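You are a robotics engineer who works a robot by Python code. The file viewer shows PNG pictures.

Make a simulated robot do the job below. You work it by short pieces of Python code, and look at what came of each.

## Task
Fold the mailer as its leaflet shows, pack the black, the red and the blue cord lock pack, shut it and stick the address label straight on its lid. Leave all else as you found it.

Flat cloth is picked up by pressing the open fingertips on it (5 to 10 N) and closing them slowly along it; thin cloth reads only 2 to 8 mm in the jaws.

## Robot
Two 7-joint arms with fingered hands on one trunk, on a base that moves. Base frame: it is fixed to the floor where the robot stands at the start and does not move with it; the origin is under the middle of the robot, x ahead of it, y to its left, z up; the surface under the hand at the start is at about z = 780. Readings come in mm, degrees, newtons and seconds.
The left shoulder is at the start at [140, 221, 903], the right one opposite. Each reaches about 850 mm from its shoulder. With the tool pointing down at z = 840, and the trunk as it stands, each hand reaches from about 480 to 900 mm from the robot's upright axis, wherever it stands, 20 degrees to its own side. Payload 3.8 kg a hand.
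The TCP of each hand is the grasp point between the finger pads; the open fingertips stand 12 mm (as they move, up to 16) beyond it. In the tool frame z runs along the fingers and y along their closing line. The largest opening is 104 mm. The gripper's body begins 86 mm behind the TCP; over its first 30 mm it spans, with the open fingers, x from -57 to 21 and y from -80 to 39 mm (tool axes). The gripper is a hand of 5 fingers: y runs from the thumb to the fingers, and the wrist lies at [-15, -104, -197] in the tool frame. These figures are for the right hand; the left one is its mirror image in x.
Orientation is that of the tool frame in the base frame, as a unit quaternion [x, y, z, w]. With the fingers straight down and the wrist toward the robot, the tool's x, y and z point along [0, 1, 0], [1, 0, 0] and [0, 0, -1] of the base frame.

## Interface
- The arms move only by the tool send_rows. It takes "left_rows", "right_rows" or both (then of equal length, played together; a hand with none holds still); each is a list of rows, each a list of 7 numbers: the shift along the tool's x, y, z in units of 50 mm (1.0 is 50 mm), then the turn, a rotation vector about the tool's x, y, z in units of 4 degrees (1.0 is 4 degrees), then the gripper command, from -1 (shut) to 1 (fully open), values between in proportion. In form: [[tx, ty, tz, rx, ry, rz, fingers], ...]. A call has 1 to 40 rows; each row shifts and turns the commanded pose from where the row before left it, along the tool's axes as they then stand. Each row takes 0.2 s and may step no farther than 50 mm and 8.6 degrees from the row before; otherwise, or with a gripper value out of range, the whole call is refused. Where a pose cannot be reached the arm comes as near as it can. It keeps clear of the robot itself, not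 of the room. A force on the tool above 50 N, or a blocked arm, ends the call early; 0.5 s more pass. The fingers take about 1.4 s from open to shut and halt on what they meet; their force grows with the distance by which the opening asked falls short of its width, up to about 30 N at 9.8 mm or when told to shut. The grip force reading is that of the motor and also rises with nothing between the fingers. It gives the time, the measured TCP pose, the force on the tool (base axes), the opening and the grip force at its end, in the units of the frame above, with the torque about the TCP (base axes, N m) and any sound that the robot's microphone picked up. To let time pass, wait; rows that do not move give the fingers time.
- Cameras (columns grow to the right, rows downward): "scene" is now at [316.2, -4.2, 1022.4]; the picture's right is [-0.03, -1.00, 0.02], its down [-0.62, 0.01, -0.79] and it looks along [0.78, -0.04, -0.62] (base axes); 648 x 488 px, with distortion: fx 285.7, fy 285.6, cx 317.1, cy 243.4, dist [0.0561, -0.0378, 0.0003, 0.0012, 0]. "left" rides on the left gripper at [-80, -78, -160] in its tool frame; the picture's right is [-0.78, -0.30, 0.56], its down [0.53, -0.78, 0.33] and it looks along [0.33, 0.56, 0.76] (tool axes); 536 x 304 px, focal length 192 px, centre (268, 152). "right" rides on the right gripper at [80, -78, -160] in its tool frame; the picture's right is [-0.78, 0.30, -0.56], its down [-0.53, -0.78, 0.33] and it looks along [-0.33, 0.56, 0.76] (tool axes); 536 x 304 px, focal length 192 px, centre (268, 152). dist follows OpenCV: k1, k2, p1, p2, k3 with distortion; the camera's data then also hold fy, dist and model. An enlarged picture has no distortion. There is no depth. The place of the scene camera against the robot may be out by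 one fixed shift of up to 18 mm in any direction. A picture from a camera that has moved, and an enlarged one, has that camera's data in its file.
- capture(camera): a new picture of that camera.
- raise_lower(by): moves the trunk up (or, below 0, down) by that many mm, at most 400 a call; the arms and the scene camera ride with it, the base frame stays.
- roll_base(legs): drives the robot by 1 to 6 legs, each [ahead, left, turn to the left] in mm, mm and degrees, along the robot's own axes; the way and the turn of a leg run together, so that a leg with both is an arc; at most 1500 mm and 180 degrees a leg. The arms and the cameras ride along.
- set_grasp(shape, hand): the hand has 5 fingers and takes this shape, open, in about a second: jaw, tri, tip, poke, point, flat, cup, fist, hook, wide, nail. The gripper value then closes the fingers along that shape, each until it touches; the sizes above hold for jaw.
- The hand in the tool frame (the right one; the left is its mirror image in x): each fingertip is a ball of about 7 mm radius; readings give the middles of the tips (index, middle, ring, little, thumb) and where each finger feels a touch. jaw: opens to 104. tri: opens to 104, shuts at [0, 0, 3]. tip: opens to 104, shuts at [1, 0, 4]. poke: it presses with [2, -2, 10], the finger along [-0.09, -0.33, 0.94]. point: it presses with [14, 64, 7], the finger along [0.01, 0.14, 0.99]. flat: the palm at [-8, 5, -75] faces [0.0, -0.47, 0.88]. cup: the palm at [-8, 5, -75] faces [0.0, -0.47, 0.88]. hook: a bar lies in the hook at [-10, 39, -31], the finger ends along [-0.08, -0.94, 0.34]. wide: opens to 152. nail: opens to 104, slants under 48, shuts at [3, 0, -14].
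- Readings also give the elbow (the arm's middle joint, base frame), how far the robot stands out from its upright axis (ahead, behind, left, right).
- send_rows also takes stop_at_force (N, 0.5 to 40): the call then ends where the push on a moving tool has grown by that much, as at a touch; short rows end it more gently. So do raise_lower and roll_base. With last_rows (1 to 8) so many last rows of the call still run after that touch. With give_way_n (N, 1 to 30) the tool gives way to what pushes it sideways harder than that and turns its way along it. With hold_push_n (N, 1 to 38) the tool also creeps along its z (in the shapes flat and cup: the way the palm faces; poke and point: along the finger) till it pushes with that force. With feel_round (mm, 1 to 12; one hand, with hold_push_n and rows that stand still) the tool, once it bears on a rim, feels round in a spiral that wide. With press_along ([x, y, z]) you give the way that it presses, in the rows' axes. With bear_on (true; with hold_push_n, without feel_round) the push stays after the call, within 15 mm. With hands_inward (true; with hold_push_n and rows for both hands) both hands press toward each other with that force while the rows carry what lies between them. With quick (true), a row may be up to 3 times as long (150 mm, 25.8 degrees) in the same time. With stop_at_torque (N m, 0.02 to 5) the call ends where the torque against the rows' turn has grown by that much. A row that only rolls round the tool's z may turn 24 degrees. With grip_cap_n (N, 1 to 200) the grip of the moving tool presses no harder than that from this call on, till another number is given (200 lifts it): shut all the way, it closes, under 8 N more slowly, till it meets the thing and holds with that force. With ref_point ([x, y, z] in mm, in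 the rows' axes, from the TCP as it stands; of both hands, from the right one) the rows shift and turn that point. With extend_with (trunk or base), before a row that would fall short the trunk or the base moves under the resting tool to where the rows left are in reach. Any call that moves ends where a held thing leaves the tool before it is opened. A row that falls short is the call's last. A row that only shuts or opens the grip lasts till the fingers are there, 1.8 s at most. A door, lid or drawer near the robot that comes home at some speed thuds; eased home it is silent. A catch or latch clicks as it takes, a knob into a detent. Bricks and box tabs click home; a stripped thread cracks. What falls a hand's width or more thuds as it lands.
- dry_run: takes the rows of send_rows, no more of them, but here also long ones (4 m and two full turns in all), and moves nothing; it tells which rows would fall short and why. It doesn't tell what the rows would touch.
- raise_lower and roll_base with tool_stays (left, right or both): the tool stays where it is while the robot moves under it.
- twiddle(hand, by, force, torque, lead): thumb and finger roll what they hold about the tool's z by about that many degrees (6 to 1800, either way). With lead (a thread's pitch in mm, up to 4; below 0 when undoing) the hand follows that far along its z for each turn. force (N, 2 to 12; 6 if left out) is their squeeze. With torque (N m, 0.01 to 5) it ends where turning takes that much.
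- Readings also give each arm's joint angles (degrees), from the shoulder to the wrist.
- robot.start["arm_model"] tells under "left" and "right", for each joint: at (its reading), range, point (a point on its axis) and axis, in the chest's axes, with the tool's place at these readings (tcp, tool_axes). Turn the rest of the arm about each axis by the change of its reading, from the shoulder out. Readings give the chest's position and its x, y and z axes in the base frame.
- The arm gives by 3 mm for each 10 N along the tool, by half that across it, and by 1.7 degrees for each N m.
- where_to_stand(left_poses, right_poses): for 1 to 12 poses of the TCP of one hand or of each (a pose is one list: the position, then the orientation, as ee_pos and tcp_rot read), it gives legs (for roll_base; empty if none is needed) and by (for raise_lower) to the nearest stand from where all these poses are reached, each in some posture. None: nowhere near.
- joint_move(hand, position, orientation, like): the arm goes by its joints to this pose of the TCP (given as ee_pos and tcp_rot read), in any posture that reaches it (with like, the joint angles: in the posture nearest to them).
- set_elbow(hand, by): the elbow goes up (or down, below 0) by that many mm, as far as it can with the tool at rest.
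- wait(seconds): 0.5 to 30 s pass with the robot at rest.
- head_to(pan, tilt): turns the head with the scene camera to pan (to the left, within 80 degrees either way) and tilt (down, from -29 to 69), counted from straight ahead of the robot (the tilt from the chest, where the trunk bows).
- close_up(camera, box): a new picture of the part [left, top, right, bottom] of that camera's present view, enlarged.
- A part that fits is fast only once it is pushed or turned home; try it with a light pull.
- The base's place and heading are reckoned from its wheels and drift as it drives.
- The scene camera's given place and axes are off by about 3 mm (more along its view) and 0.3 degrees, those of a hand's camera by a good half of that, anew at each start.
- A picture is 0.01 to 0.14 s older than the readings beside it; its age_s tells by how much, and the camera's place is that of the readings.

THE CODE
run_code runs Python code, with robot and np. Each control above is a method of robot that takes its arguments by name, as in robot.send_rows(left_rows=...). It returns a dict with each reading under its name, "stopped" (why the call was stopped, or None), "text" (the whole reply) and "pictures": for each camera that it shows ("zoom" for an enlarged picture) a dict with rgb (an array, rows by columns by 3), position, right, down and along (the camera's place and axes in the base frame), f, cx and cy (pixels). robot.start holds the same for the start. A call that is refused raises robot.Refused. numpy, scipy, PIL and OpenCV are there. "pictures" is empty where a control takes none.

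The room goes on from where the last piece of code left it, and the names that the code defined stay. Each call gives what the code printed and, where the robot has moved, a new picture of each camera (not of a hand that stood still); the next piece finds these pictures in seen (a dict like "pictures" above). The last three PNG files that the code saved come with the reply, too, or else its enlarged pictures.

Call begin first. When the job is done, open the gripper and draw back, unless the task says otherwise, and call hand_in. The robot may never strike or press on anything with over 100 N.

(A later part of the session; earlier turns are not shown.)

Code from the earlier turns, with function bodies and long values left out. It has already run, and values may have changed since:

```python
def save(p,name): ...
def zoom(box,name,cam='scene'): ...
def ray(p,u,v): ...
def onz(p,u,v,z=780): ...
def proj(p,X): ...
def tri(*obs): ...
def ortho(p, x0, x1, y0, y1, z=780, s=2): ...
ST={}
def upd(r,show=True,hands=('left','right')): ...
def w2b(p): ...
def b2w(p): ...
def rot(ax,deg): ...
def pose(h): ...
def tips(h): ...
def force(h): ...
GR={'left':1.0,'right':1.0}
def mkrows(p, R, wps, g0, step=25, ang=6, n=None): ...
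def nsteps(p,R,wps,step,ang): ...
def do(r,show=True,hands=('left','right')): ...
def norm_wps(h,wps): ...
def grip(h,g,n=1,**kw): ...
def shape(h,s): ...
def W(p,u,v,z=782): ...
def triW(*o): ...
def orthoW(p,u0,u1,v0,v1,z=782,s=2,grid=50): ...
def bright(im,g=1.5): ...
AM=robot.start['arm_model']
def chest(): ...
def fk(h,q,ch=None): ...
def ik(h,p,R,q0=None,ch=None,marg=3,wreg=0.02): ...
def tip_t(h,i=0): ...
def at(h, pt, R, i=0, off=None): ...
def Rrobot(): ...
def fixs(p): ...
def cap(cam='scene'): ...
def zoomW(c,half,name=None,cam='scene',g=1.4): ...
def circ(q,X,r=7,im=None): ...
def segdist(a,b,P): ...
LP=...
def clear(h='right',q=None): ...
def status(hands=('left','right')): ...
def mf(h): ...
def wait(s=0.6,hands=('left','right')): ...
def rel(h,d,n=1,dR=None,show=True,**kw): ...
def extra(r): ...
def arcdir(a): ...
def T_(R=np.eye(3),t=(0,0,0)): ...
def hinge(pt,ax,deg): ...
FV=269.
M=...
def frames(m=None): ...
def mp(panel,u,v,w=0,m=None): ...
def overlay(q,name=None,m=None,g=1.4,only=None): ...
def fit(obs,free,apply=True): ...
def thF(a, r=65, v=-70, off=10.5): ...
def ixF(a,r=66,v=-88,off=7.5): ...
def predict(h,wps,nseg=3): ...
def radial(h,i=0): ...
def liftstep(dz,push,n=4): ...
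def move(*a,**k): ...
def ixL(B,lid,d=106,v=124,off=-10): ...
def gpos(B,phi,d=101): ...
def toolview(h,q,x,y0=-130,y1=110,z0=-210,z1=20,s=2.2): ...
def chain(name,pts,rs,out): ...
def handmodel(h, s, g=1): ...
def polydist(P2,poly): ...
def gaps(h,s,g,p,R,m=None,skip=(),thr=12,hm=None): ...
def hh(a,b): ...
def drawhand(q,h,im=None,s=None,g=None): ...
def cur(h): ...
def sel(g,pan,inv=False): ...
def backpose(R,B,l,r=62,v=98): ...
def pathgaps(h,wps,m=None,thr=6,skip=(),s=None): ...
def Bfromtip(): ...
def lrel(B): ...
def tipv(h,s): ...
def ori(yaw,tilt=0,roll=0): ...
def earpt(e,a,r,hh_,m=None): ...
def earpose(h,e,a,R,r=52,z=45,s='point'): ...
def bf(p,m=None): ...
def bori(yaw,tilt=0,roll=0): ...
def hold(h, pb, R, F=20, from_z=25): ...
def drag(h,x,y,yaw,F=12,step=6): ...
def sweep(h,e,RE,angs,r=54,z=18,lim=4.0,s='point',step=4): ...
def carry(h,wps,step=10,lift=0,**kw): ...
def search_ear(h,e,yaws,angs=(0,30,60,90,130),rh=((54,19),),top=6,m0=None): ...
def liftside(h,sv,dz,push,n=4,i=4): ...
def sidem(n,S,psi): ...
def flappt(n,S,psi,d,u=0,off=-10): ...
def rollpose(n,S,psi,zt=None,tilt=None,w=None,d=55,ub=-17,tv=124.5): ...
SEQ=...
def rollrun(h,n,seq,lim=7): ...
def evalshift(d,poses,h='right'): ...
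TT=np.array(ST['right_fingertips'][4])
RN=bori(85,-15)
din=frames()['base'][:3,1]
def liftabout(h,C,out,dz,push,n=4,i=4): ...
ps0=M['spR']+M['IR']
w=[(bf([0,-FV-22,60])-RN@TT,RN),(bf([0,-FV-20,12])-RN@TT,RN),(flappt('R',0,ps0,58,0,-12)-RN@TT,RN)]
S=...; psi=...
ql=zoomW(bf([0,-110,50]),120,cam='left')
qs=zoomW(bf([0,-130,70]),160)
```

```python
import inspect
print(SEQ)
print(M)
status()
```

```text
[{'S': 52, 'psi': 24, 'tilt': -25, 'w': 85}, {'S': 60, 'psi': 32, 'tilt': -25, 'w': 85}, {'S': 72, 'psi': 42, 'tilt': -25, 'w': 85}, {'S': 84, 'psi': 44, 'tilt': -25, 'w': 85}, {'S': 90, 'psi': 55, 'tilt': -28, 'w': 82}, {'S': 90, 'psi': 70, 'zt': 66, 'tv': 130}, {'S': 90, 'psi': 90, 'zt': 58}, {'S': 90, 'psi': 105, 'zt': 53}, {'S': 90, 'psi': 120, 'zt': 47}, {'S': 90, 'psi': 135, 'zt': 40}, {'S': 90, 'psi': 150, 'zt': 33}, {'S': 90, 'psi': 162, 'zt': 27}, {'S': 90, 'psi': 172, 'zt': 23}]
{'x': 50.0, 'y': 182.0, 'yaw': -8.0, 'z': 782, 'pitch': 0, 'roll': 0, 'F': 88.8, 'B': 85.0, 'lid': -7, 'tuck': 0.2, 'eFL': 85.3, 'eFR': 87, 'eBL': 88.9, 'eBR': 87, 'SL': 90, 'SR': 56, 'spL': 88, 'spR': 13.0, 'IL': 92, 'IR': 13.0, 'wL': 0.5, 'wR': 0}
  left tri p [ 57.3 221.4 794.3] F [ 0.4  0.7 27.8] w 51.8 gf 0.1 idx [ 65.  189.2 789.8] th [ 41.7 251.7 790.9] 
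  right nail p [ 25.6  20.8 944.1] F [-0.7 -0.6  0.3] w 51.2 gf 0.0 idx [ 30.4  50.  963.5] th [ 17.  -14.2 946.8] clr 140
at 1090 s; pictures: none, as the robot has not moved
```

```python
M.update(sidem('R',63,33))
QUIET={'left','right'}
p0,R_,g0=rollpose('R',**SEQ[0])
print(p0,g0,din)
print(pose('right')[0])
# din = box +v; for the right side the outward direction is -din
move(right=[(pose('right')[0]+np.array([0,0,10])-din*15,pose('right')[1])],step=10)
move(right=[(p0-din*45+[0,0,55],R_)],step=15,dry=True)
```

```text
[  0.8 -45.6 881.7] 0.6346153846153846 [0.1 1.  0. ]
[ 25.6  20.8 944.1]
  right nail p [ 24.    5.8 953.9] F [ 0.6  0.7 -0.3] w 51.2 gf 0.0 idx [ 28.8  34.9 973.3] th [ 15.4 -29.2 956.6] clr 136
every row is in reach
right fingertips at the last pose, as now bent (base frame): [[545.0, 365.0, 962.0], [574.0, 325.0, 979.0], [591.0, 326.0, 985.0], [604.0, 327.0, 991.0], [571.0, 310.0, 934.0]]
at 1091 s; pictures: scene, right
```

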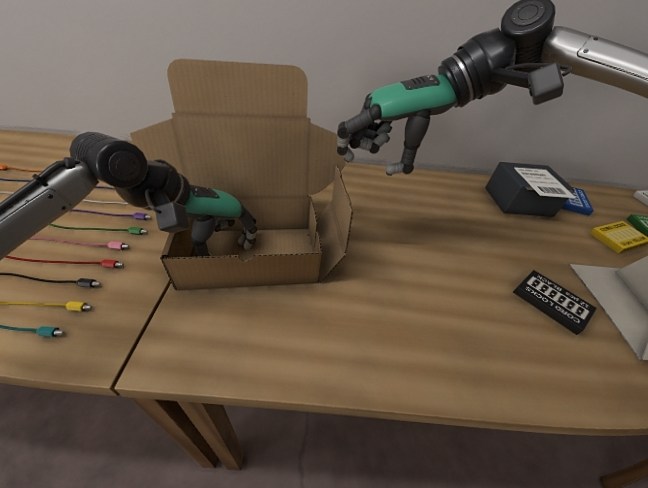

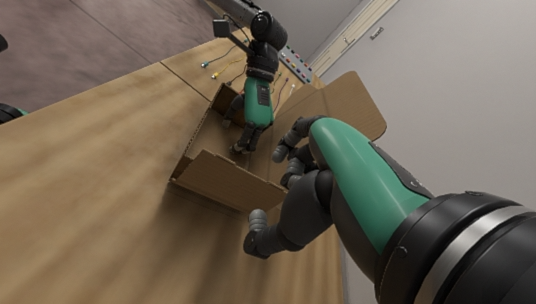

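```python
move(right=[(p0-din*45+[0,0,55],R_)],step=15,stop_at_force=5)
shape('right','jaw')
grip('right',g0,3,grip_cap_n=15)
print(gaps('right','jaw',g0,p0-din*22,R_,M))
z=zoomW(bf([0,-120,60]),170,'a.png','scene')
overlay(z,'b.png')
```

```text
right nail p [ -6.9 -89.3 936.5] F [-1.2  0.3 -0.6] w 51.2 gf 0.1 idx [ -5.  -63.5 960.5] th [ -12.5 -124.8  933.1] clr 57
  right jaw p [ -7.  -89.2 936.3] F [ 0.6 -0.  -0.5] w 86.2 gf 0.0 idx [ -5.7 -43.4 952.6] th [ -13.5 -133.5  912.3] clr 58
{}
at 1098 s; pictures: scene, right, a.png, b.png
```

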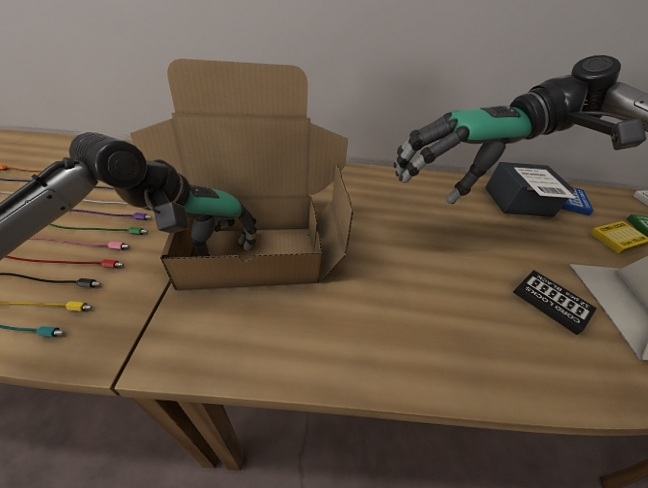

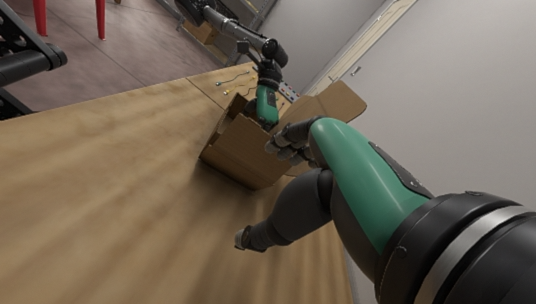

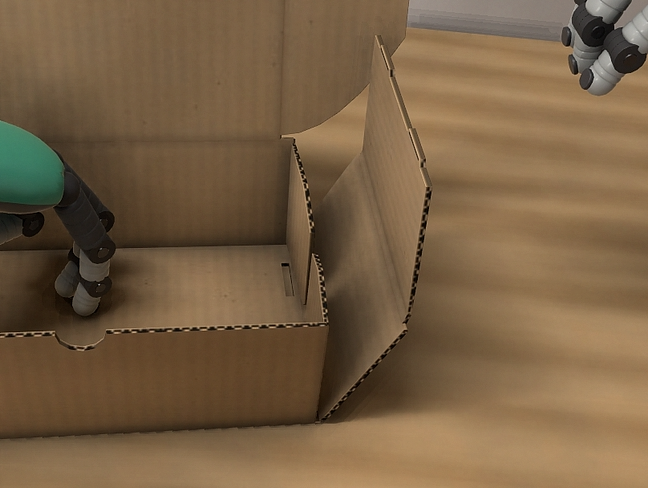

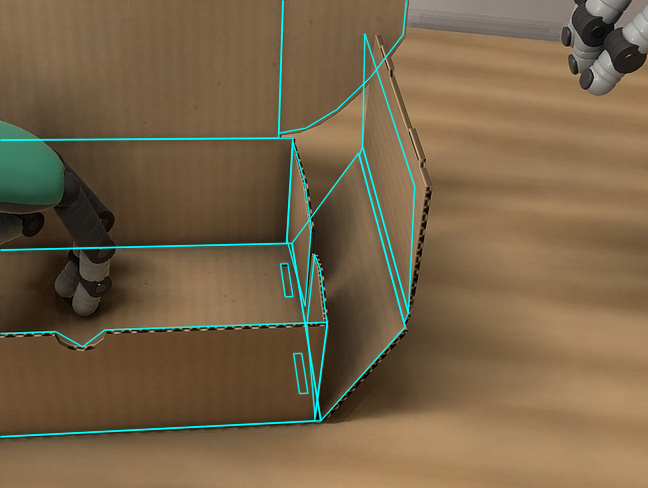

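```python
M.update(sidem('R',62,29))
move(right=[(p0-din*22,R_,g0)],step=10,stop_at_force=4)
move(right=[(p0,R_,g0)],step=6,stop_at_force=4)
ok=rollrun('right','R',SEQ[1:6])
status()
z=zoomW(bf([0,-100,70]),170,'a.png','scene')
overlay(z,'b.png')
```

```text
right jaw p [ -2.2 -68.3 882.6] F [ 0.5 -0.5  0.2] w 86.3 gf 0.0 idx [ -1.6 -20.9 899.5] th [  -8.3 -112.7  858.6] clr 66
  right jaw p [  0.2 -44.5 884. ] F [-1.2 -0.4  0.2] w 86.3 gf 0.1 idx [  0.7   2.7 901.4] th [ -5.6 -88.6 859.5] clr 78
60 32 F [0.1 0.3 0.1] w 86.3 gf 0.1
72 42 F [-0.1 -0.8  0.3] w 86.1 gf 0.0
84 44 F [ 0.1 -0.4  0.4] w 87.2 gf 0.1
90 55 F [-0.3 -0.8  0.6] w 82.7 gf 0.1
  >> right hand out of reach, approached as far as the arm can: row 6 (row 6: joint 1, 5 at its end (1 is at the shoulder); short by 4.0 mm and 1.0 degrees)
Traceback (most recent call last):
  File "code121", line 4, in <module>
    ok=rollrun('right','R',SEQ[1:6])
  File "code101", line 7, in rollrun
    r=move(**{h:[(p,R,g)]},step=4,ang=2,stop_at_force=lim,show=False); QU=set(QUIET); do(robot.wait(seconds=0.5),False)
  File "code46", line 4, in move
    if not k.get('dry') and 'out of reach' in r['text']: raise Exception('fell short')
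                                                         ^^^^^^^^^^^^^^^^^^^^^^^^^^^^^
Exception: fell short
at 1115 s; pictures: scene, right
```

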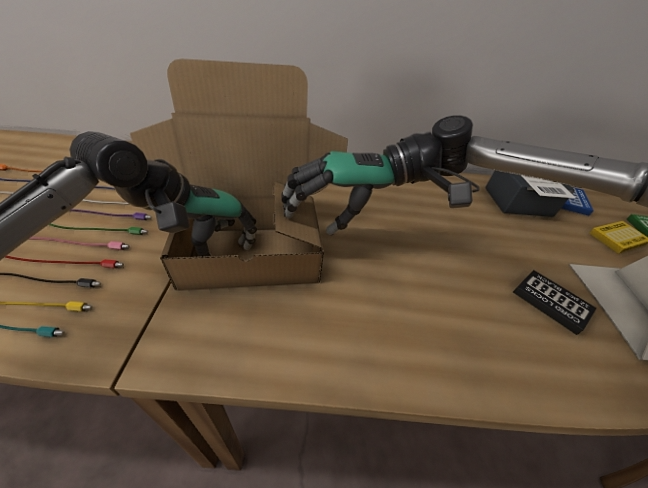

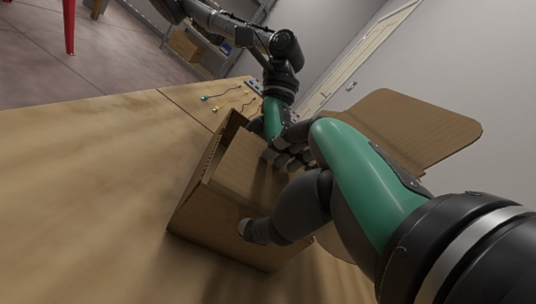

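```python
status()
print(ST['right_joints'] if 'right_joints' in ST else [k for k in ST])
for j in robot.start['arm_model']['right']['joints'] if 'joints' in robot.start['arm_model']['right'] else []: print(j['range'])
wps=[rollpose('R',**k) for k in SEQ[5:]]
for k,w in zip(SEQ[5:],wps): print(k,np.round(w[0],1),round(w[2],2))
```

```text
left tri p [ 56.9 222.  795.6] F [ 1.2  0.3 28.5] w 52.8 gf 0.1 idx [ 65.9 189.  791.7] th [ 41.4 252.3 792.4] 
  right jaw p [ 16.5  85.3 877.4] F [ 0.8 -1.   1.3] w 66.6 gf 0.0 idx [ 15.4 121.5 894. ] th [ 10.8  52.2 854. ] clr 121
['stopped', 't', 'left_ee_pos', 'left_tcp_rot', 'left_contact_force', 'left_torque', 'left_grip_width', 'left_gripper_force', 'left_shape', 'left_fingertips', 'left_joint angles', 'left_elbow', 'right_ee_pos', 'right_tcp_rot', 'right_contact_force', 'right_torque', 'right_grip_width', 'right_gripper_force', 'right_shape', 'right_fingertips', 'right_joint angles', 'right_elbow', 'trunk travel left (down, up)', 'robot x, y, heading', 'stands out', 'chest position', 'chest axes', 'head pan, tilt', 'left_mean force', 'right_mean force', "right joints allow a turn about the tool's z of", "left joints allow a turn about the tool's z of", 'right hand out of reach, approached as far as the arm can', 'left_touch', 'stopped in row 13 (left hand)', 'stopped in row 7 (left hand)', 'left_still pressing with', 'right_touch', 'stopped in row 12 (right hand)', 'stopped in row 9 (right hand)', 'stopped in row 11 (left hand)', 'right_still pressing with', 'stopped in row 9 (left hand)', 'stopped in row 8 (left hand)', 'left hand out of reach, approached as far as the arm can', 'stopped in row 1 (left hand)', 'stopped in row 6 (right hand)', 'stopped in row 4 (right hand)', 'stopped in row 11 (right hand)', 'stopped in row 5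 (right hand)', 'stopped in row 10 (left hand)', 'stopped in row 2 (left hand)', 'heard', 'stopped in row 10 (right hand)', 'stopped in row 8 (right hand)']
{'S': 90, 'psi': 70, 'zt': 66, 'tv': 130} [ 19.6  87.9 873.3] 0.27
{'S': 90, 'psi': 90, 'zt': 58} [ 20.6  94.8 860. ] 0.2
{'S': 90, 'psi': 105, 'zt': 53} [ 20.7  95.9 850. ] 0.15
{'S': 90, 'psi': 120, 'zt': 47} [ 20.6  95.  839.6] 0.06
{'S': 90, 'psi': 135, 'zt': 40} [ 20.2  92.2 829.2] -0.08
{'S': 90, 'psi': 150, 'zt': 33} [ 19.6  87.7 819.9] -0.27
{'S': 90, 'psi': 162, 'zt': 27} [ 18.9  83.  813.3] -0.45
{'S': 90, 'psi': 172, 'zt': 23} [ 18.3  78.6 809.2] -0.62
at 1115 s; pictures: none, as the robot has not moved
```

```python
print(ST['right_joint angles'],AM['right']['range'])
print(ST['left_joint angles'],AM['left']['range'])
cp,C=chest(); print(cp,C)
poses=[(w[0],w[1]) for w in wps]
pl=[pose('left')]
for d in [(0,0,0),(0,0,-40),(0,0,-80),(0,0,40),(0,0,80),(40,0,0),(80,0,0),(0,-40,0),(0,-80,0),(0,-120,0),(40,-40,0),(60,-60,0),(0,40,0),(-40,0,0)]:
    print(d,evalshift(d,poses),evalshift(d,pl,'left'))
```

```text
[-64.4, 120.6, 71.5, 90.9, 165.0, -50.1, -85.8] [[-66.0, 170.0], [-23.0, 147.0], [-147.0, 147.0], [2.0, 144.0], [-164.0, 164.0], [-115.0, 115.0], [-172.0, 172.0]]
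[80.1, 26.8, -59.8, 84.8, 73.3, -68.0, -15.2] [[-66.0, 170.0], [-23.0, 147.0], [-147.0, 147.0], [2.0, 144.0], [-164.0, 164.0], [-115.0, 115.0], [-172.0, 172.0]]
[-500.7  213.  1042.8] [[ 1.  -0.   0.3]
 [ 0.   1.   0. ]
 [-0.3  0.   1. ]]
(0, 0, 0) (4.1, 125, 3) (0, 662, 47)
(0, 0, -40) (1.5, 113, 3) (0, 662, 43)
(0, 0, -80) (0, 103, 3) (0, 662, 39)
(0, 0, 40) (6.9, 137, 3) (0, 662, 50)
(0, 0, 80) (11.1, 151, 3) (0, 662, 49)
(40, 0, 0) (1.8, 105, 3) (0, 662, 47)
(80, 0, 0) (0, 88, 3) (0, 662, 38)
(0, -40, 0) (3.9, 101, 3) (0, 662, 46)
(0, -80, 0) (3.8, 79, 3) (0, 662, 46)
(0, -120, 0) (7.4, 58, 3) (0, 662, 45)
(40, -40, 0) (1.7, 79, 3) (0, 662, 46)
(60, -60, 0) (0.7, 56, 3) (0, 662, 40)
(0, 40, 0) (4.3, 149, 3) (0, 662, 44)
(-40, 0, 0) (6.5, 147, 3) (0, 662, 44)
at 1115 s; pictures: none, as the robot has not moved
```

```python
r=do(robot.raise_lower(by=-90,tool_stays='both'))
print(r['text'][:600])
print(ST['right_joint angles'])
try: move(right=wps,step=10,ang=5,dry=True)
except Exception as e: print(e)
```

```text
left tri p [ 56.7 222.7 795.7] F [ 1.2  0.6 29.6] w 51.4 gf 0.0 idx [ 63.8 189.7 791.5] th [ 41.6 252.4 792. ] 
  right jaw p [ 16.7  85.3 877.7] F [-0.4 -1.5  1.3] w 66.5 gf 0.0 idx [ 15.7 121.5 894.3] th [ 11.1  52.2 854.3] clr 77
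t: 1116.9
left_ee_pos: [444.3, 641.0, 795.7]
left_tcp_rot: [0.869, 0.494, 0.006, 0.001]
left_contact_force: [0.7, 1.1, 29.6]
left_still pressing with: 28
left_torque: [0.12, 0.6, 0.01]
left_grip_width: 51.4
left_gripper_force: 0.0
left_shape: tri
left_fingertips: [[-8.8, 32.6, 4.4], [9.1, 33.0, 3.5], [24.8, -6.8, -56.6], [35.8, -7.4, -62.1], [0.1, -33.3, 3.4]]
left_touch: [[-13.0, 35.2, 11.6], -, -, -, [-3.9, -37.3, 12.2]]
left_joint angles: [95.2, 28.7, -52.7, 96.0, 76.1, -80.3, -5.4]
left_elbow: [82.9, 809.1, 845.1]
right_ee_pos: [483.2, 503.3, 877.7]
right_tcp_rot: [-0.197, 0.943, 0.264, -0
[-44.7, 113.2, 77.5, 101.1, 157.5, -53.3, -67.1]
every row is in reach
right fingertips at the last pose, as now bent (base frame): [[466.0, 532.0, 804.0], [482.0, 539.0, 804.0], [496.0, 546.0, 808.0], [510.0, 555.0, 820.0], [505.0, 461.0, 805.0]]
at 1117 s; pictures: scene
```

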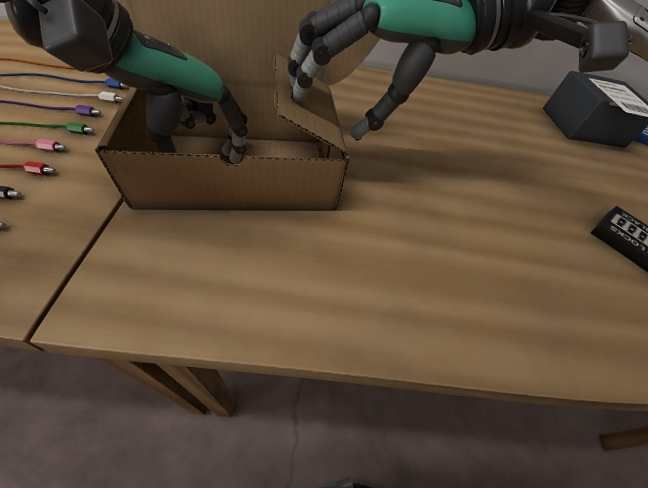

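```python
do(robot.head_to(pan=-8,tilt=18),False)
ok=rollrun('right','R',SEQ[5:8])
status()
z=zoomW(bf([0,-80,70]),130,'a.png','scene')
overlay(z,'b.png')
```

```text
90 70 F [-0.7 -0.4  1.3] w 67.1 gf 0.0
90 90 F [0.2 0.4 1.7] w 62.9 gf 0.1
90 105 F [-0.3 -0.3  1.4] w 60.4 gf 0.0
  left tri p [ 55.3 222.  794.5] F [ 2.7 -1.8 29.9] w 52.4 gf 0.0 idx [ 62.9 188.8 790.2] th [ 39.8 251.7 791.9] 
  right jaw p [ 22.   97.4 849.6] F [-0.5  0.3  1.4] w 60.4 gf 0.0 idx [ 21.1 134.9 856.9] th [ 16.8  62.8 835.9] clr 89
at 1124 s; pictures: scene, right, a.png, b.png
```

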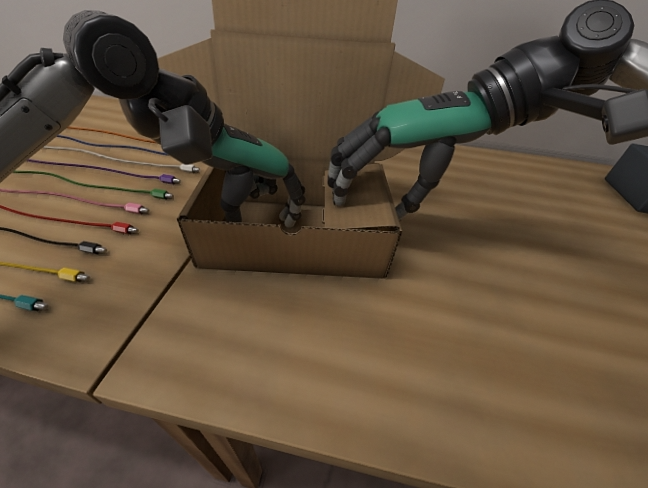

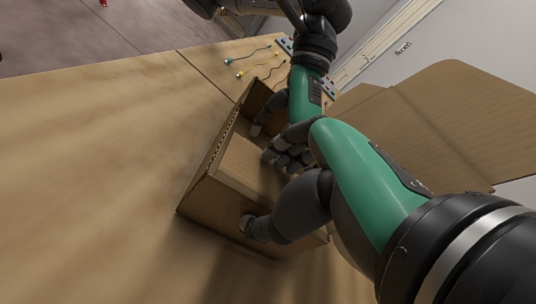

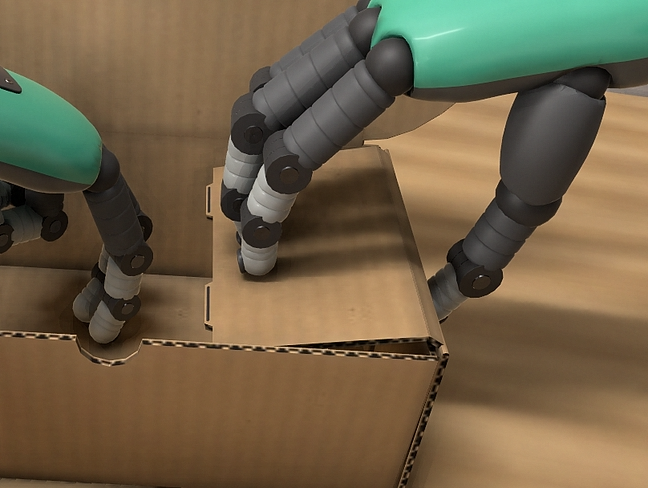

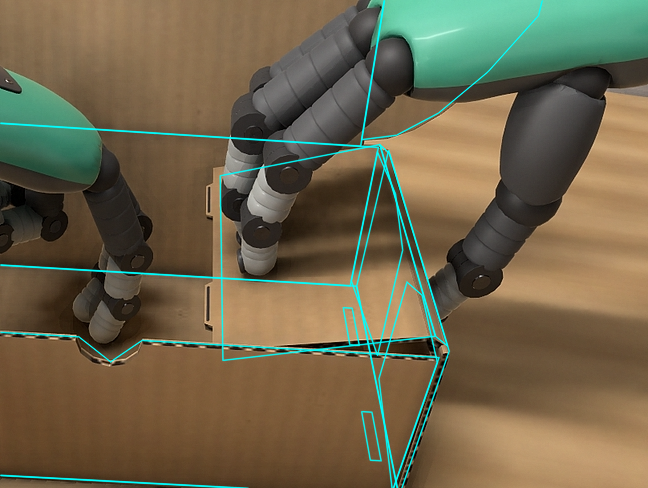

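```python
ok=rollrun('right','R',SEQ[8:12])
status()
z=zoomW(bf([0,-80,50]),130,'a.png','scene')
z=zoomW(bf([0,-90,20]),110,'c.png','left')
```

```text
90 120 F [-0.   0.6  1.4] w 55.4 gf 0.1
90 135 F [ 0.1 -0.5  2. ] w 42.0 gf 1.3
90 150 F [ 0.1 -1.   1.5] w 34.2 gf 1.2
STOPPED: stopped in row 2 (right hand): the force on the tool changed by as much as was asked; the commanded pose now lies on the row's line, as far along as the tool go
90 162 F [-1.1 -3.7  3.1] w 28.4 gf 1.9
HALT
  left tri p [ 55.3 221.4 794.6] F [ 2.7 -2.1 27.9] w 52.6 gf 0.2 idx [ 61.8 187.1 790.1] th [ 39.4 251.2 792.2] 
  right jaw p [ 19.8  83.5 810.6] F [-0.3 -2.6  3. ] w 28.4 gf 1.9 idx [ 17.2 104.5 808.1] th [ 17.2  63.9 807.4] clr 105
at 1131 s; pictures: scene, right, a.png, c.png
```

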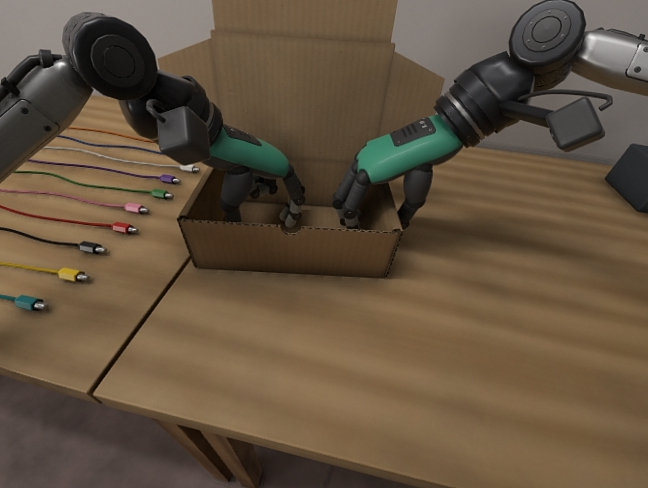

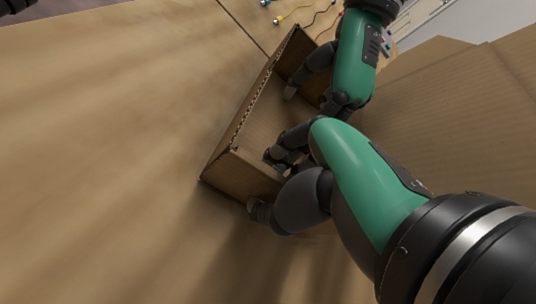

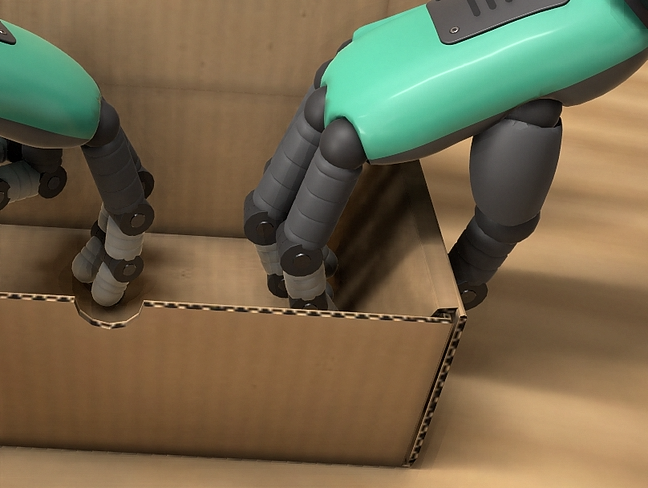

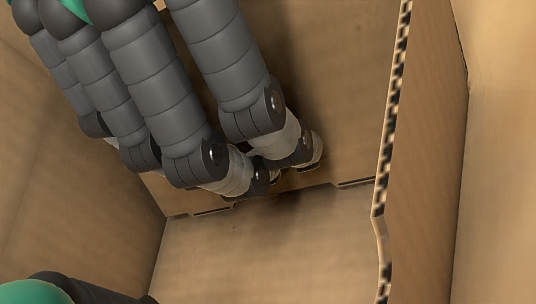

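```python
p,R=pose('right'); print(GR['right'],ST['right_grip_width'])
Bi=np.linalg.inv(frames()['base'])
print([np.round((Bi@np.r_[t,1])[:3],1) for t in tips('right')])
Rq=rollpose('R',**SEQ[-1])[1]
for g,dv,dz,capn in [(-0.6,3.0,0.5,22),(-0.72,6.0,1.2,22),(-0.82,8.0,2,30)]:
    r=move(right=[(p-din*dv+[0,0,dz],Rq,g)],step=1.5,ang=2,grip_cap_n=capn,stop_at_force=10,show=False)
    do(robot.wait(seconds=0.5),False); print(g,'F',np.round(mf('right'),1),'w',ST['right_grip_width'],'gf',ST['right_gripper_force'],np.round(pose('right')[0],1))
    if r.get('stopped'): break
z=zoomW(bf([0,-90,20]),110,'c.png','left')
```

```text
-0.45277347668890944 28.4
[array([-21.7, -81.3,  26.1]), array([ -4.8, -78.8,  24.4]), array([ 11.2, -82.4,  29.7]), array([ 26.6, -80.5,  41.3]), array([ -16. , -121.5,   25.4])]
-0.6 F [-0.3 -2.2  0.3] w 24.0 gf 10.8 [ 19.9  80.8 809.8]
-0.72 F [ 0.5 -3.7  0.2] w 16.8 gf 14.1 [ 18.2  76.6 811. ]
-0.82 F [-1.8 -6.  -0.6] w 13.5 gf 11.7 [ 18.4  76.  811.5]
at 1136 s; pictures: scene, right, c.png
```

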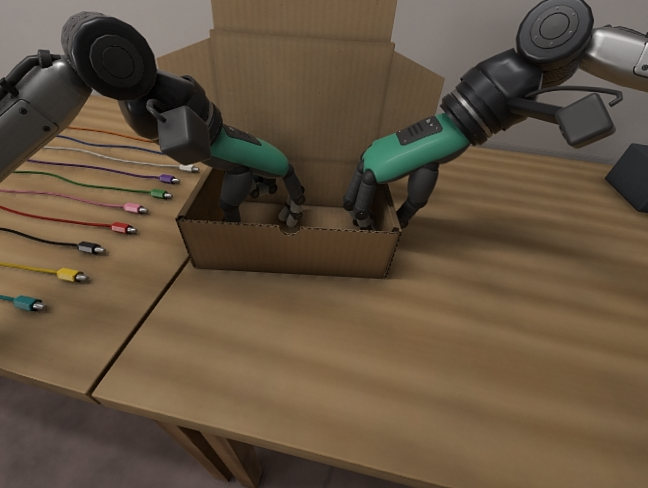

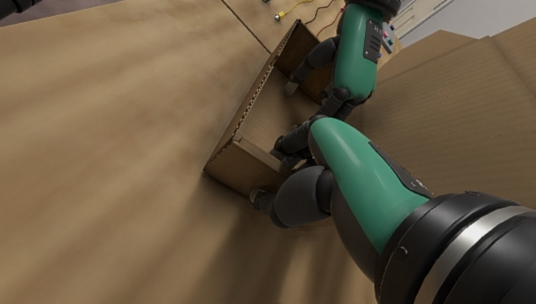

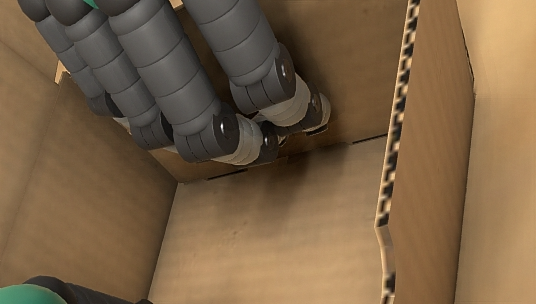

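```python
p,R=pose('right')
r=move(right=[(p-din*3+[0,0,0.3],Rq,-1)],step=1.5,ang=2,grip_cap_n=40,stop_at_force=10,show=False)
do(robot.wait(seconds=0.8),False); print('F',np.round(mf('right'),1),'w',ST['right_grip_width'],'gf',ST['right_gripper_force'],np.round(pose('right')[0],1))
z=zoomW(bf([0,-100,10]),90,'c.png','left')
```

```text
F [ 1.6 -0.7 -1.6] w 9.4 gf 30.3 [ 18.1  74.  812.3]
at 1138 s; pictures: scene, right, c.png
```

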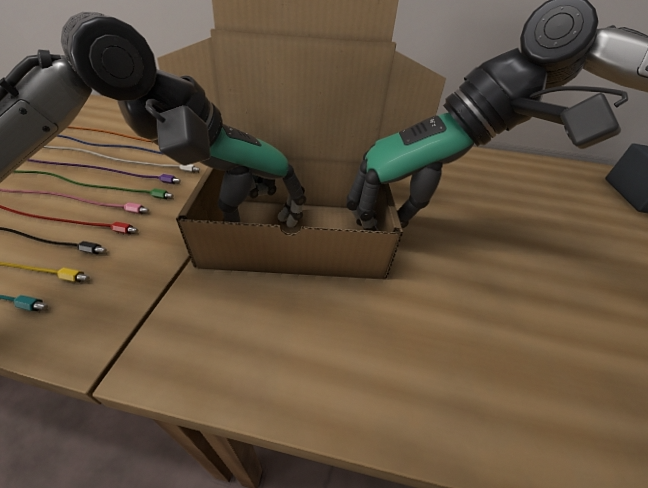

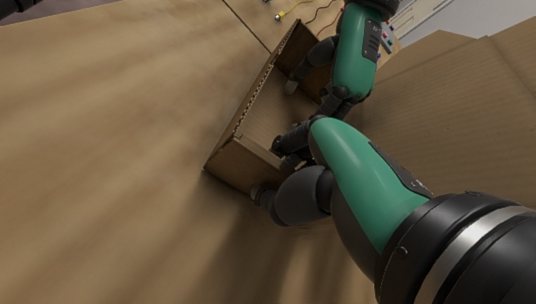

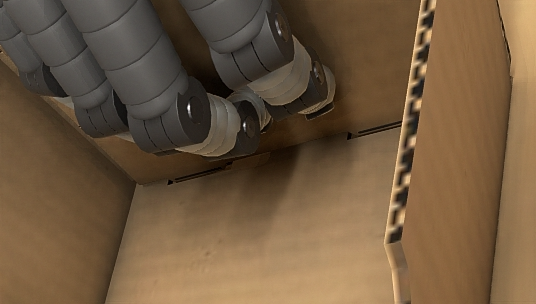

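```python
grip('right',-0.72,4)
do(robot.wait(seconds=0.8))
z=zoomW(bf([0,-100,10]),90,'c.png','left')
```

```text
>> heard: click, click
  right jaw p [ 17.8  73.3 814.2] F [-0.3 -0.4  0.1] w 15.7 gf 0.1 idx [ 13.9  88.2 810.4] th [ 14.5  58.6 812.4] clr 105
  left tri p [ 55.3 223.  794.1] F [ 0.6  0.6 27.1] w 52.6 gf 1.5 idx [ 63.3 188.8 790.3] th [ 39.9 253.  792. ] 
  right jaw p [ 17.8  73.3 814.2] F [ 0.2 -0.5  0.3] w 15.7 gf 0.0 idx [ 13.9  88.2 810.4] th [ 14.5  58.6 812.4] clr 105
at 1140 s; pictures: scene, right, c.png
```

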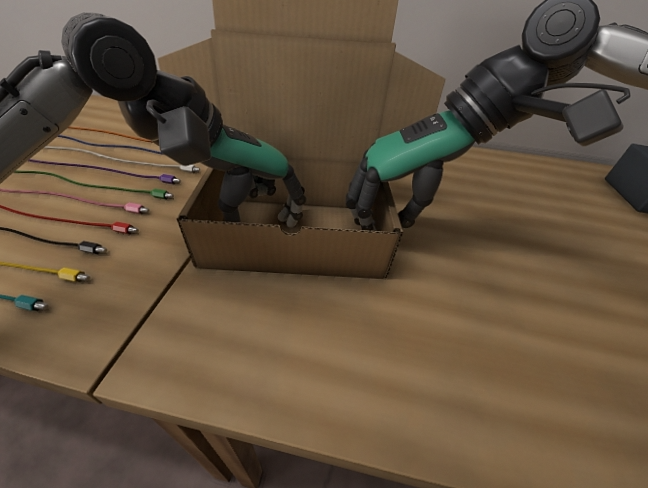

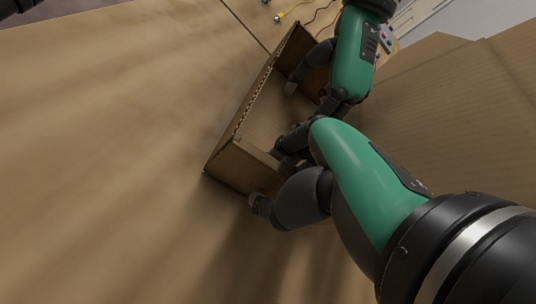

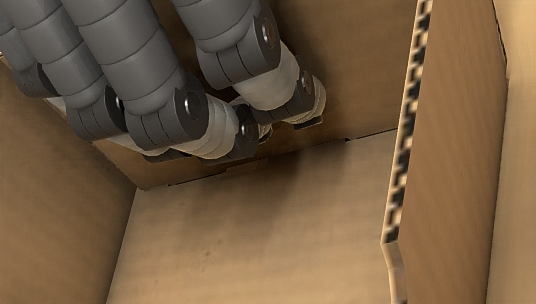

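```python
M.update(SR=90,spR=88,IR=92)
grip('right',-0.2,3,grip_cap_n=200)
rel('right',[0,0,95],10,stop_at_force=5)
rel('left',[0,0,6],3)
p,R=pose('left')
print(pathgaps('left',[(p+[0,0,110],R,GR['left'])]))
rel('left',[0,0,110],10,stop_at_force=5)
z=zoomW(bf([0,0,60]),190,'a.png','scene')
overlay(z,'b.png')
```

```text
right jaw p [ 18.3  73.8 814.7] F [-0.2  0.   0.2] w 42.6 gf 0.1 idx [ 16.4 102.9 811.1] th [ 13.7  45.4 811.4] clr 105
  right jaw p [ 17.9  74.8 909.8] F [-0.1  0.4 -0.1] w 42.6 gf 0.1 idx [ 16.  103.9 906.2] th [ 13.3  46.4 906.5] clr 128
  left tri p [ 55.1 223.2 794.2] F [ 0.1  0.7 16.2] w 51.9 gf 0.5 idx [ 63.2 188.4 791.8] th [ 40.  252.1 791.5] 
{}
STOPPED: stopped in row 2 (left hand): the held thing left the tool; the commanded pose is now the measured one
  left tri p [ 56.  224.  798.6] F [-0.8  0.6 -0.8] w 51.2 gf 0.1 idx [ 63.5 190.9 794.7] th [ 40.8 254.9 795.1]
at 1148 s; pictures: scene, right, left, a.png, b.png
```

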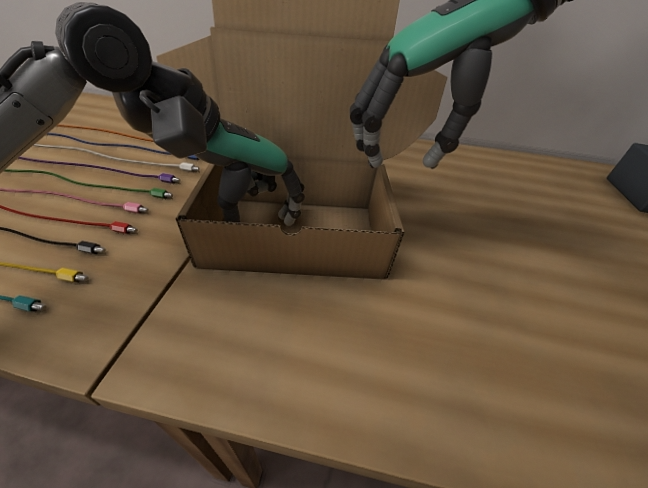

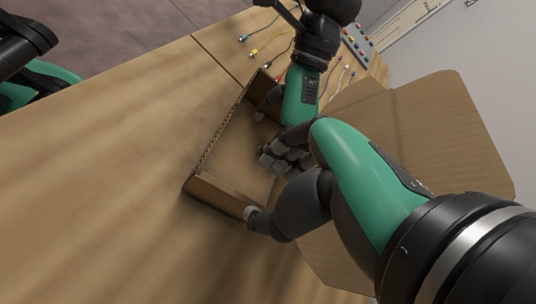

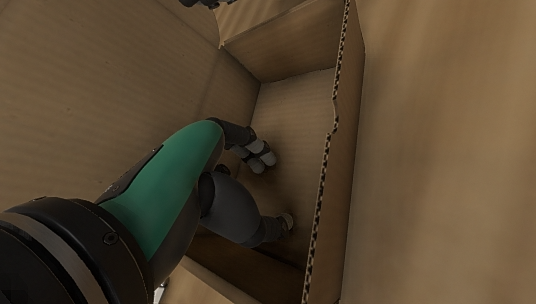

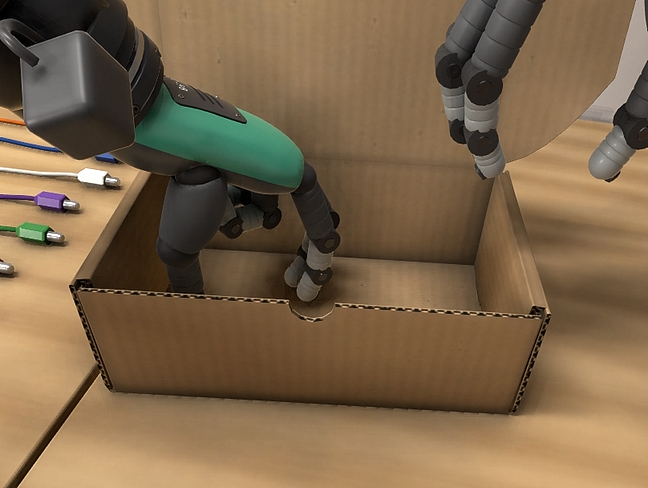

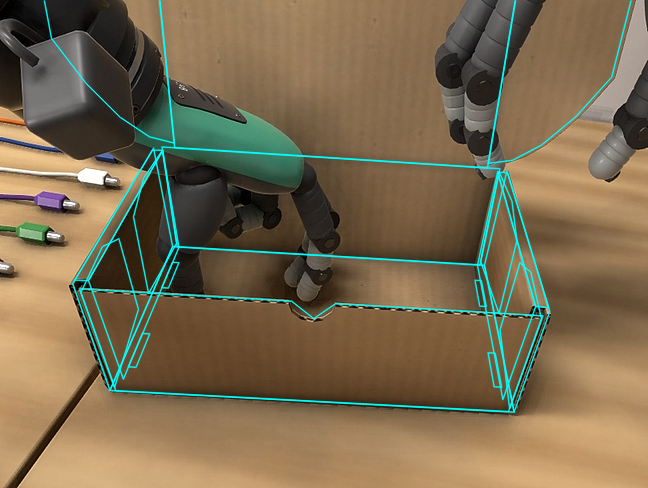

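```python
rel('left',[0,0,120],10,stop_at_force=5)
p,R=pose('left'); move(left=[(p+[-60,60,30],R)],step=15,stop_at_force=5)
p,R=pose('right'); move(right=[(p+[-40,-20,40],R)],step=15,stop_at_force=5)
print(ST['trunk travel left (down, up)'])
do(robot.raise_lower(by=300))
do(robot.head_to(pan=-45,tilt=35))
print(ST['chest position'],ST['chest axes'])
```

```text
left tri p [ 54.7 223.5 917. ] F [-0.7  0.2  0.4] w 51.4 gf 0.0 idx [ 62.2 189.5 913.6] th [ 39.5 254.4 913.5] 
  left tri p [ -4.2 282.  947.7] F [-0.7 -0.2  0.1] w 51.4 gf 0.1 idx [  3.4 248.  944.3] th [-19.3 312.8 944.2] 
  right jaw p [-20.4  54.6 949.5] F [-0.7  0.1  0.3] w 42.6 gf 0.2 idx [-22.4  83.7 945.9] th [-25.   26.2 946.2] clr 129
[-39.0, 417.0]
  left tri p [  -3.4  281.7 1245.4] F [-0.5 -0.4  1.1] w 51.4 gf 0.1 idx [   4.1  247.8 1241.9] th [ -18.6  312.6 1242. ] 
  right jaw p [ -19.4   54.  1248.7] F [0.5 0.3 0. ] w 42.6 gf 0.0 idx [ -21.3   83.1 1245.1] th [ -24.    25.6 1245.4] clr 385
  left tri p [  -4.   282.4 1246. ] F [ 0.8 -0.2  0.1] w 51.4 gf 0.1 idx [   3.3  248.4 1242.4] th [ -19.1  313.3 1242.7] 
  right jaw p [ -20.9   54.  1250.7] F [ 0.2 -0.6 -0.7] w 42.6 gf 0.1 idx [ -22.9   83.1 1247.1] th [ -25.5   25.6 1247.4] clr 386
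[-81.5, 301.4, 1269.5] [[0.8456, 0.5325, -0.0375], [-0.5329, 0.8462, 0.0], [0.0317, 0.02, 0.9993]]
at 1166 s; pictures: scene, right, left
```

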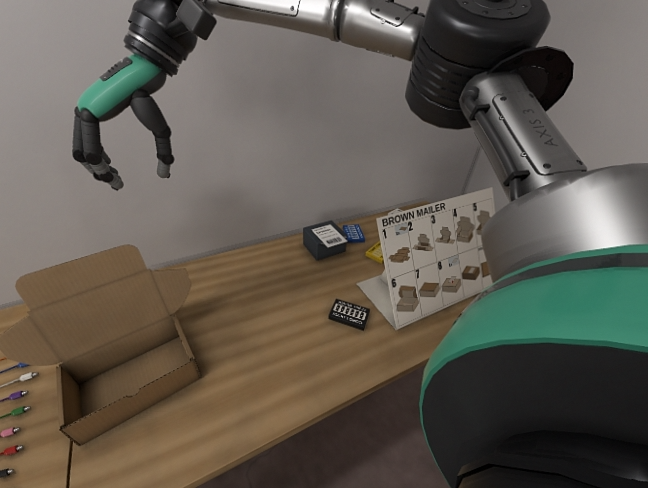

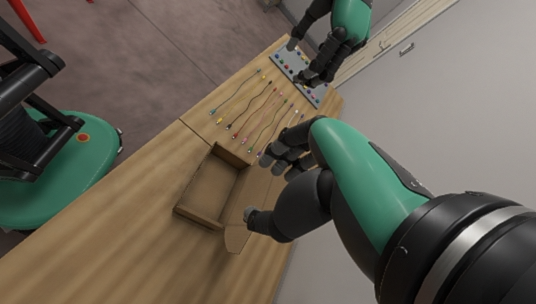

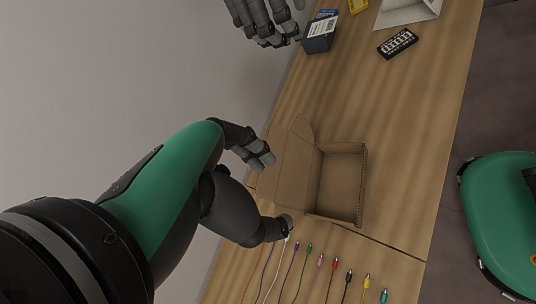

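```python
print(LP.shape if hasattr(LP,'shape') else LP)
print(ST['right_joint angles'])
try: move(right=[(np.array([-20,-150,1290.]),ori(20,-10)),(np.array([0,-300,1290.]),ori(-20,-10))],step=25,dry=True)
except Exception as e: print(e)
```

```text
(352, 3)
[-52.7, 140.3, 63.6, 70.8, 146.9, -75.2, -57.7]
every row is in reach
right fingertips at the last pose, as now bent (base frame): [[698.0, 179.0, 1292.0], [701.0, 163.0, 1292.0], [704.0, 146.0, 1296.0], [707.0, 131.0, 1308.0], [644.0, 162.0, 1283.0]]
at 1166 s; pictures: scene
```

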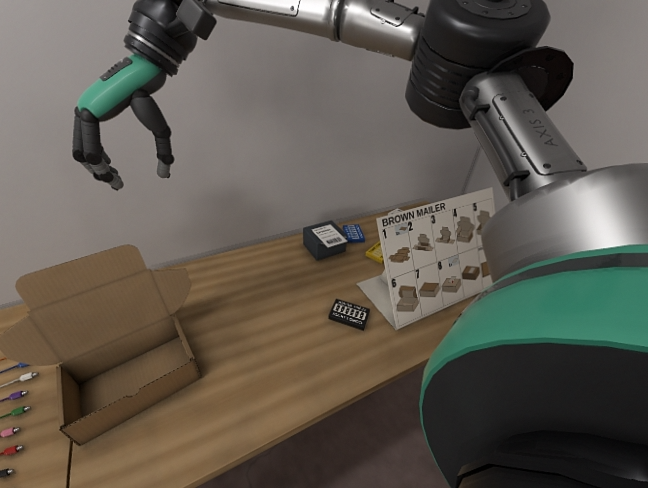

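```python
move(right=[(np.array([-20,-150,1290.]),ori(20,-10)),(np.array([40,-330,1270.]),ori(-20,-10))],step=25,stop_at_force=8)
print(ST['right_joint angles'])
z=zoomW(np.array([30,-640,790]),260,'a.png','right')
```

```text
right jaw p [  38.8 -329.2 1271. ] F [ 0.8  0.2 -0.2] w 42.6 gf 0.0 idx [  67.9 -333.3 1272.1] th [  12.8 -319.1 1263. ] clr 276
[-30.9, 121.6, 34.0, 66.7, 100.3, -52.4, 20.6]
at 1183 s; pictures: scene, right, a.png
```

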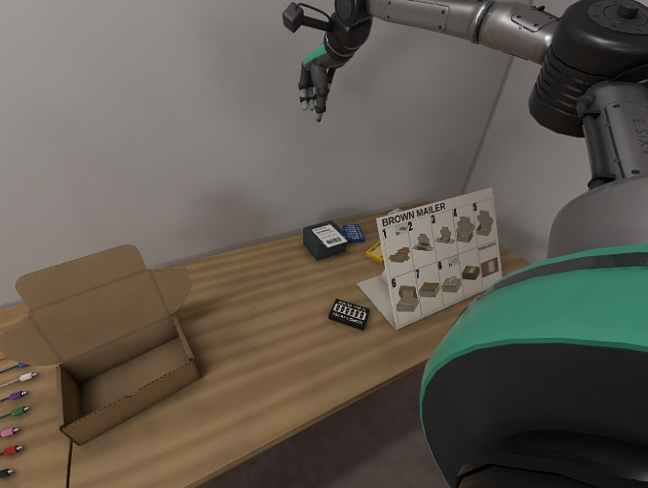

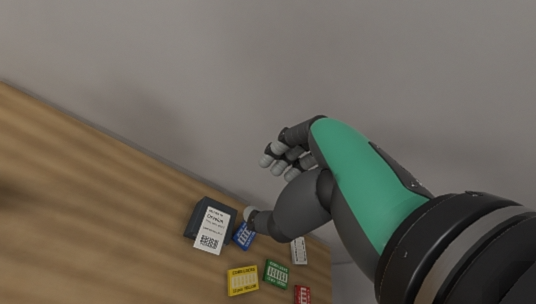

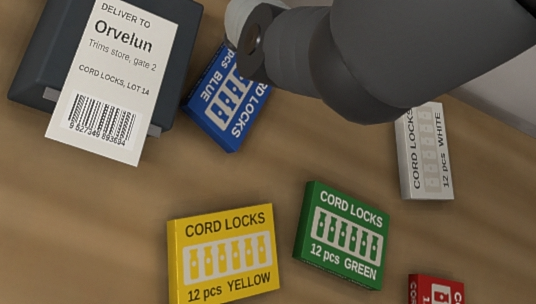

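```python
P1=cap('right')
wp=[(np.array([-40,-400,1260.]),ori(-45,22))]
move(right=wp,step=25,dry=True)
move(right=wp,step=25,stop_at_force=8)
print(ST['right_joint angles'])
P2=cap('right')
z=zoomW(np.array([0,-620,790]),300,'a.png','right'); Z2=z
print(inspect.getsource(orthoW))
```

```text
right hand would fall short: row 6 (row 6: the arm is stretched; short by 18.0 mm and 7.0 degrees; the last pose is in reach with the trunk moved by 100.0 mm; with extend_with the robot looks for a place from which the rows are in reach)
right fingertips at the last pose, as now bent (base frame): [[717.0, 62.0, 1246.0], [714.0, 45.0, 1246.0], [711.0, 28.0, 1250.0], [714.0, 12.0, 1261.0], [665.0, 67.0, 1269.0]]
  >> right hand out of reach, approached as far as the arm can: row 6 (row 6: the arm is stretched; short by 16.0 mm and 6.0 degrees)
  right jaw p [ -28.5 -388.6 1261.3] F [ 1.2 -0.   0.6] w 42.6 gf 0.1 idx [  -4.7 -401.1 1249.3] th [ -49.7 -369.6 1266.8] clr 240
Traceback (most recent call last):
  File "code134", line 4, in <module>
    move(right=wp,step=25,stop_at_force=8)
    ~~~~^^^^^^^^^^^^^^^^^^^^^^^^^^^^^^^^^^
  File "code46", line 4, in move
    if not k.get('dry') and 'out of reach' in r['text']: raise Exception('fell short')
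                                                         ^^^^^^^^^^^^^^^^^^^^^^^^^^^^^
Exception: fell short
at 1187 s; pictures: scene, right
```

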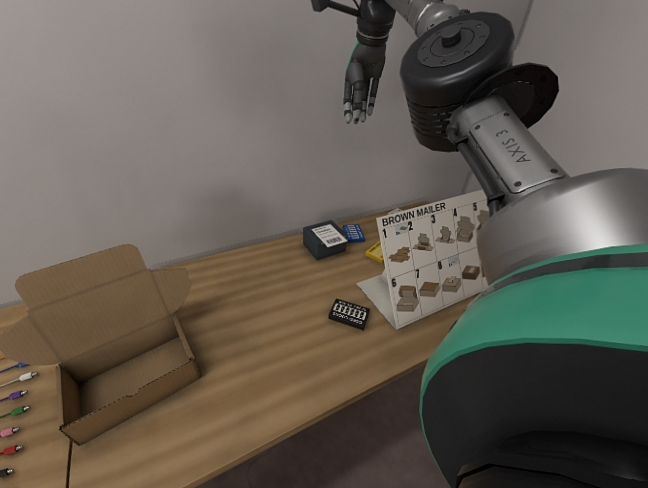

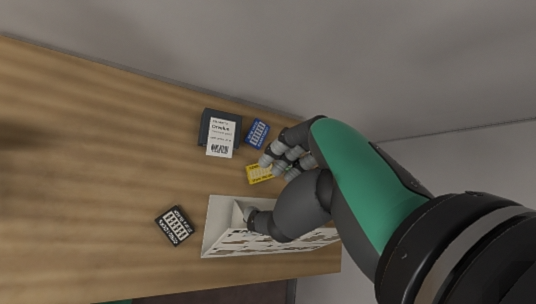

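```python
P2=cap('right'); Zb=zoomW(np.array([80,-490,820]),150,'a.png','right')
for wp in [[(np.array([-80,-430,1240.]),ori(-85,0))],[(np.array([-80,-430,1240.]),ori(-75,0,-15))]]:
    print(predict('right',wp)); move(right=wp,step=25,dry=True)
```

```text
(206, 0, array([-25.6, 125.8,  17.8,  63.8,  88.6, -81.7,  76. ]))
every row is in reach
right fingertips at the last pose, as now bent (base frame): [[697.0, -4.0, 1235.0], [683.0, -15.0, 1235.0], [669.0, -25.0, 1239.0], [659.0, -36.0, 1251.0], [657.0, 37.0, 1237.0]]
(207, 0, array([-34.5, 132.4,  18.7,  54.8,  92.1, -83.7,  57.9]))
every row is in reach
right fingertips at the last pose, as now bent (base frame): [[698.0, -1.0, 1234.0], [687.0, -13.0, 1239.0], [677.0, -25.0, 1247.0], [671.0, -34.0, 1262.0], [653.0, 33.0, 1237.0]]
at 1187 s; pictures: scene, a.png
```

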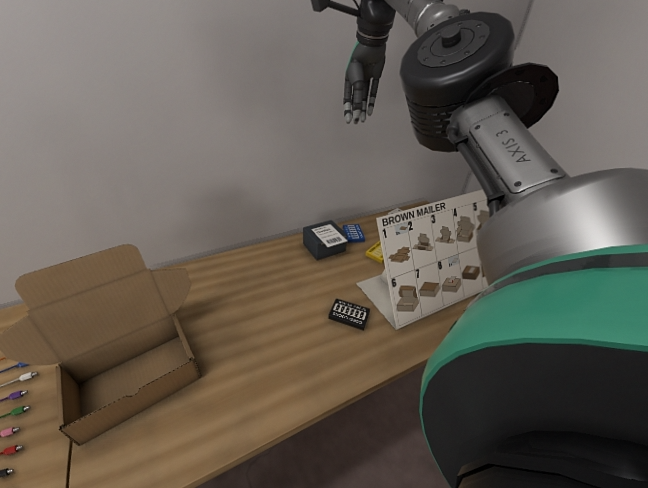

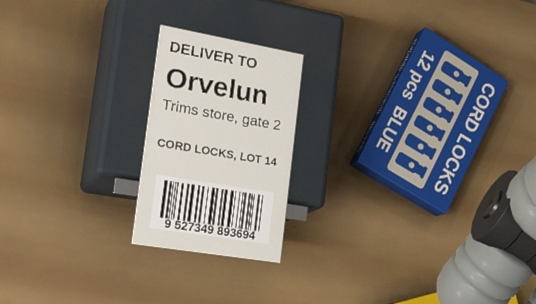

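```python
move(right=[(np.array([-80,-430,1240.]),ori(-85,0))],step=25,stop_at_force=8)
P3=cap('right')
Z3=zoomW(np.array([-50,-620,790]),330,'a.png','right')
from PIL import Image
Image.fromarray(orthoW(Z3,-350,250,-950,-200,z=800,s=1.4)).save('b.png')
```

```text
right jaw p [ -81.6 -431.4 1239.9] F [-0.1 -0.5  0. ] w 42.6 gf 0.0 idx [ -72.9 -459.3 1236. ] th [ -83.7 -402.7 1236.9] clr 205
at 1190 s; pictures: scene, right, a.png, b.png
```

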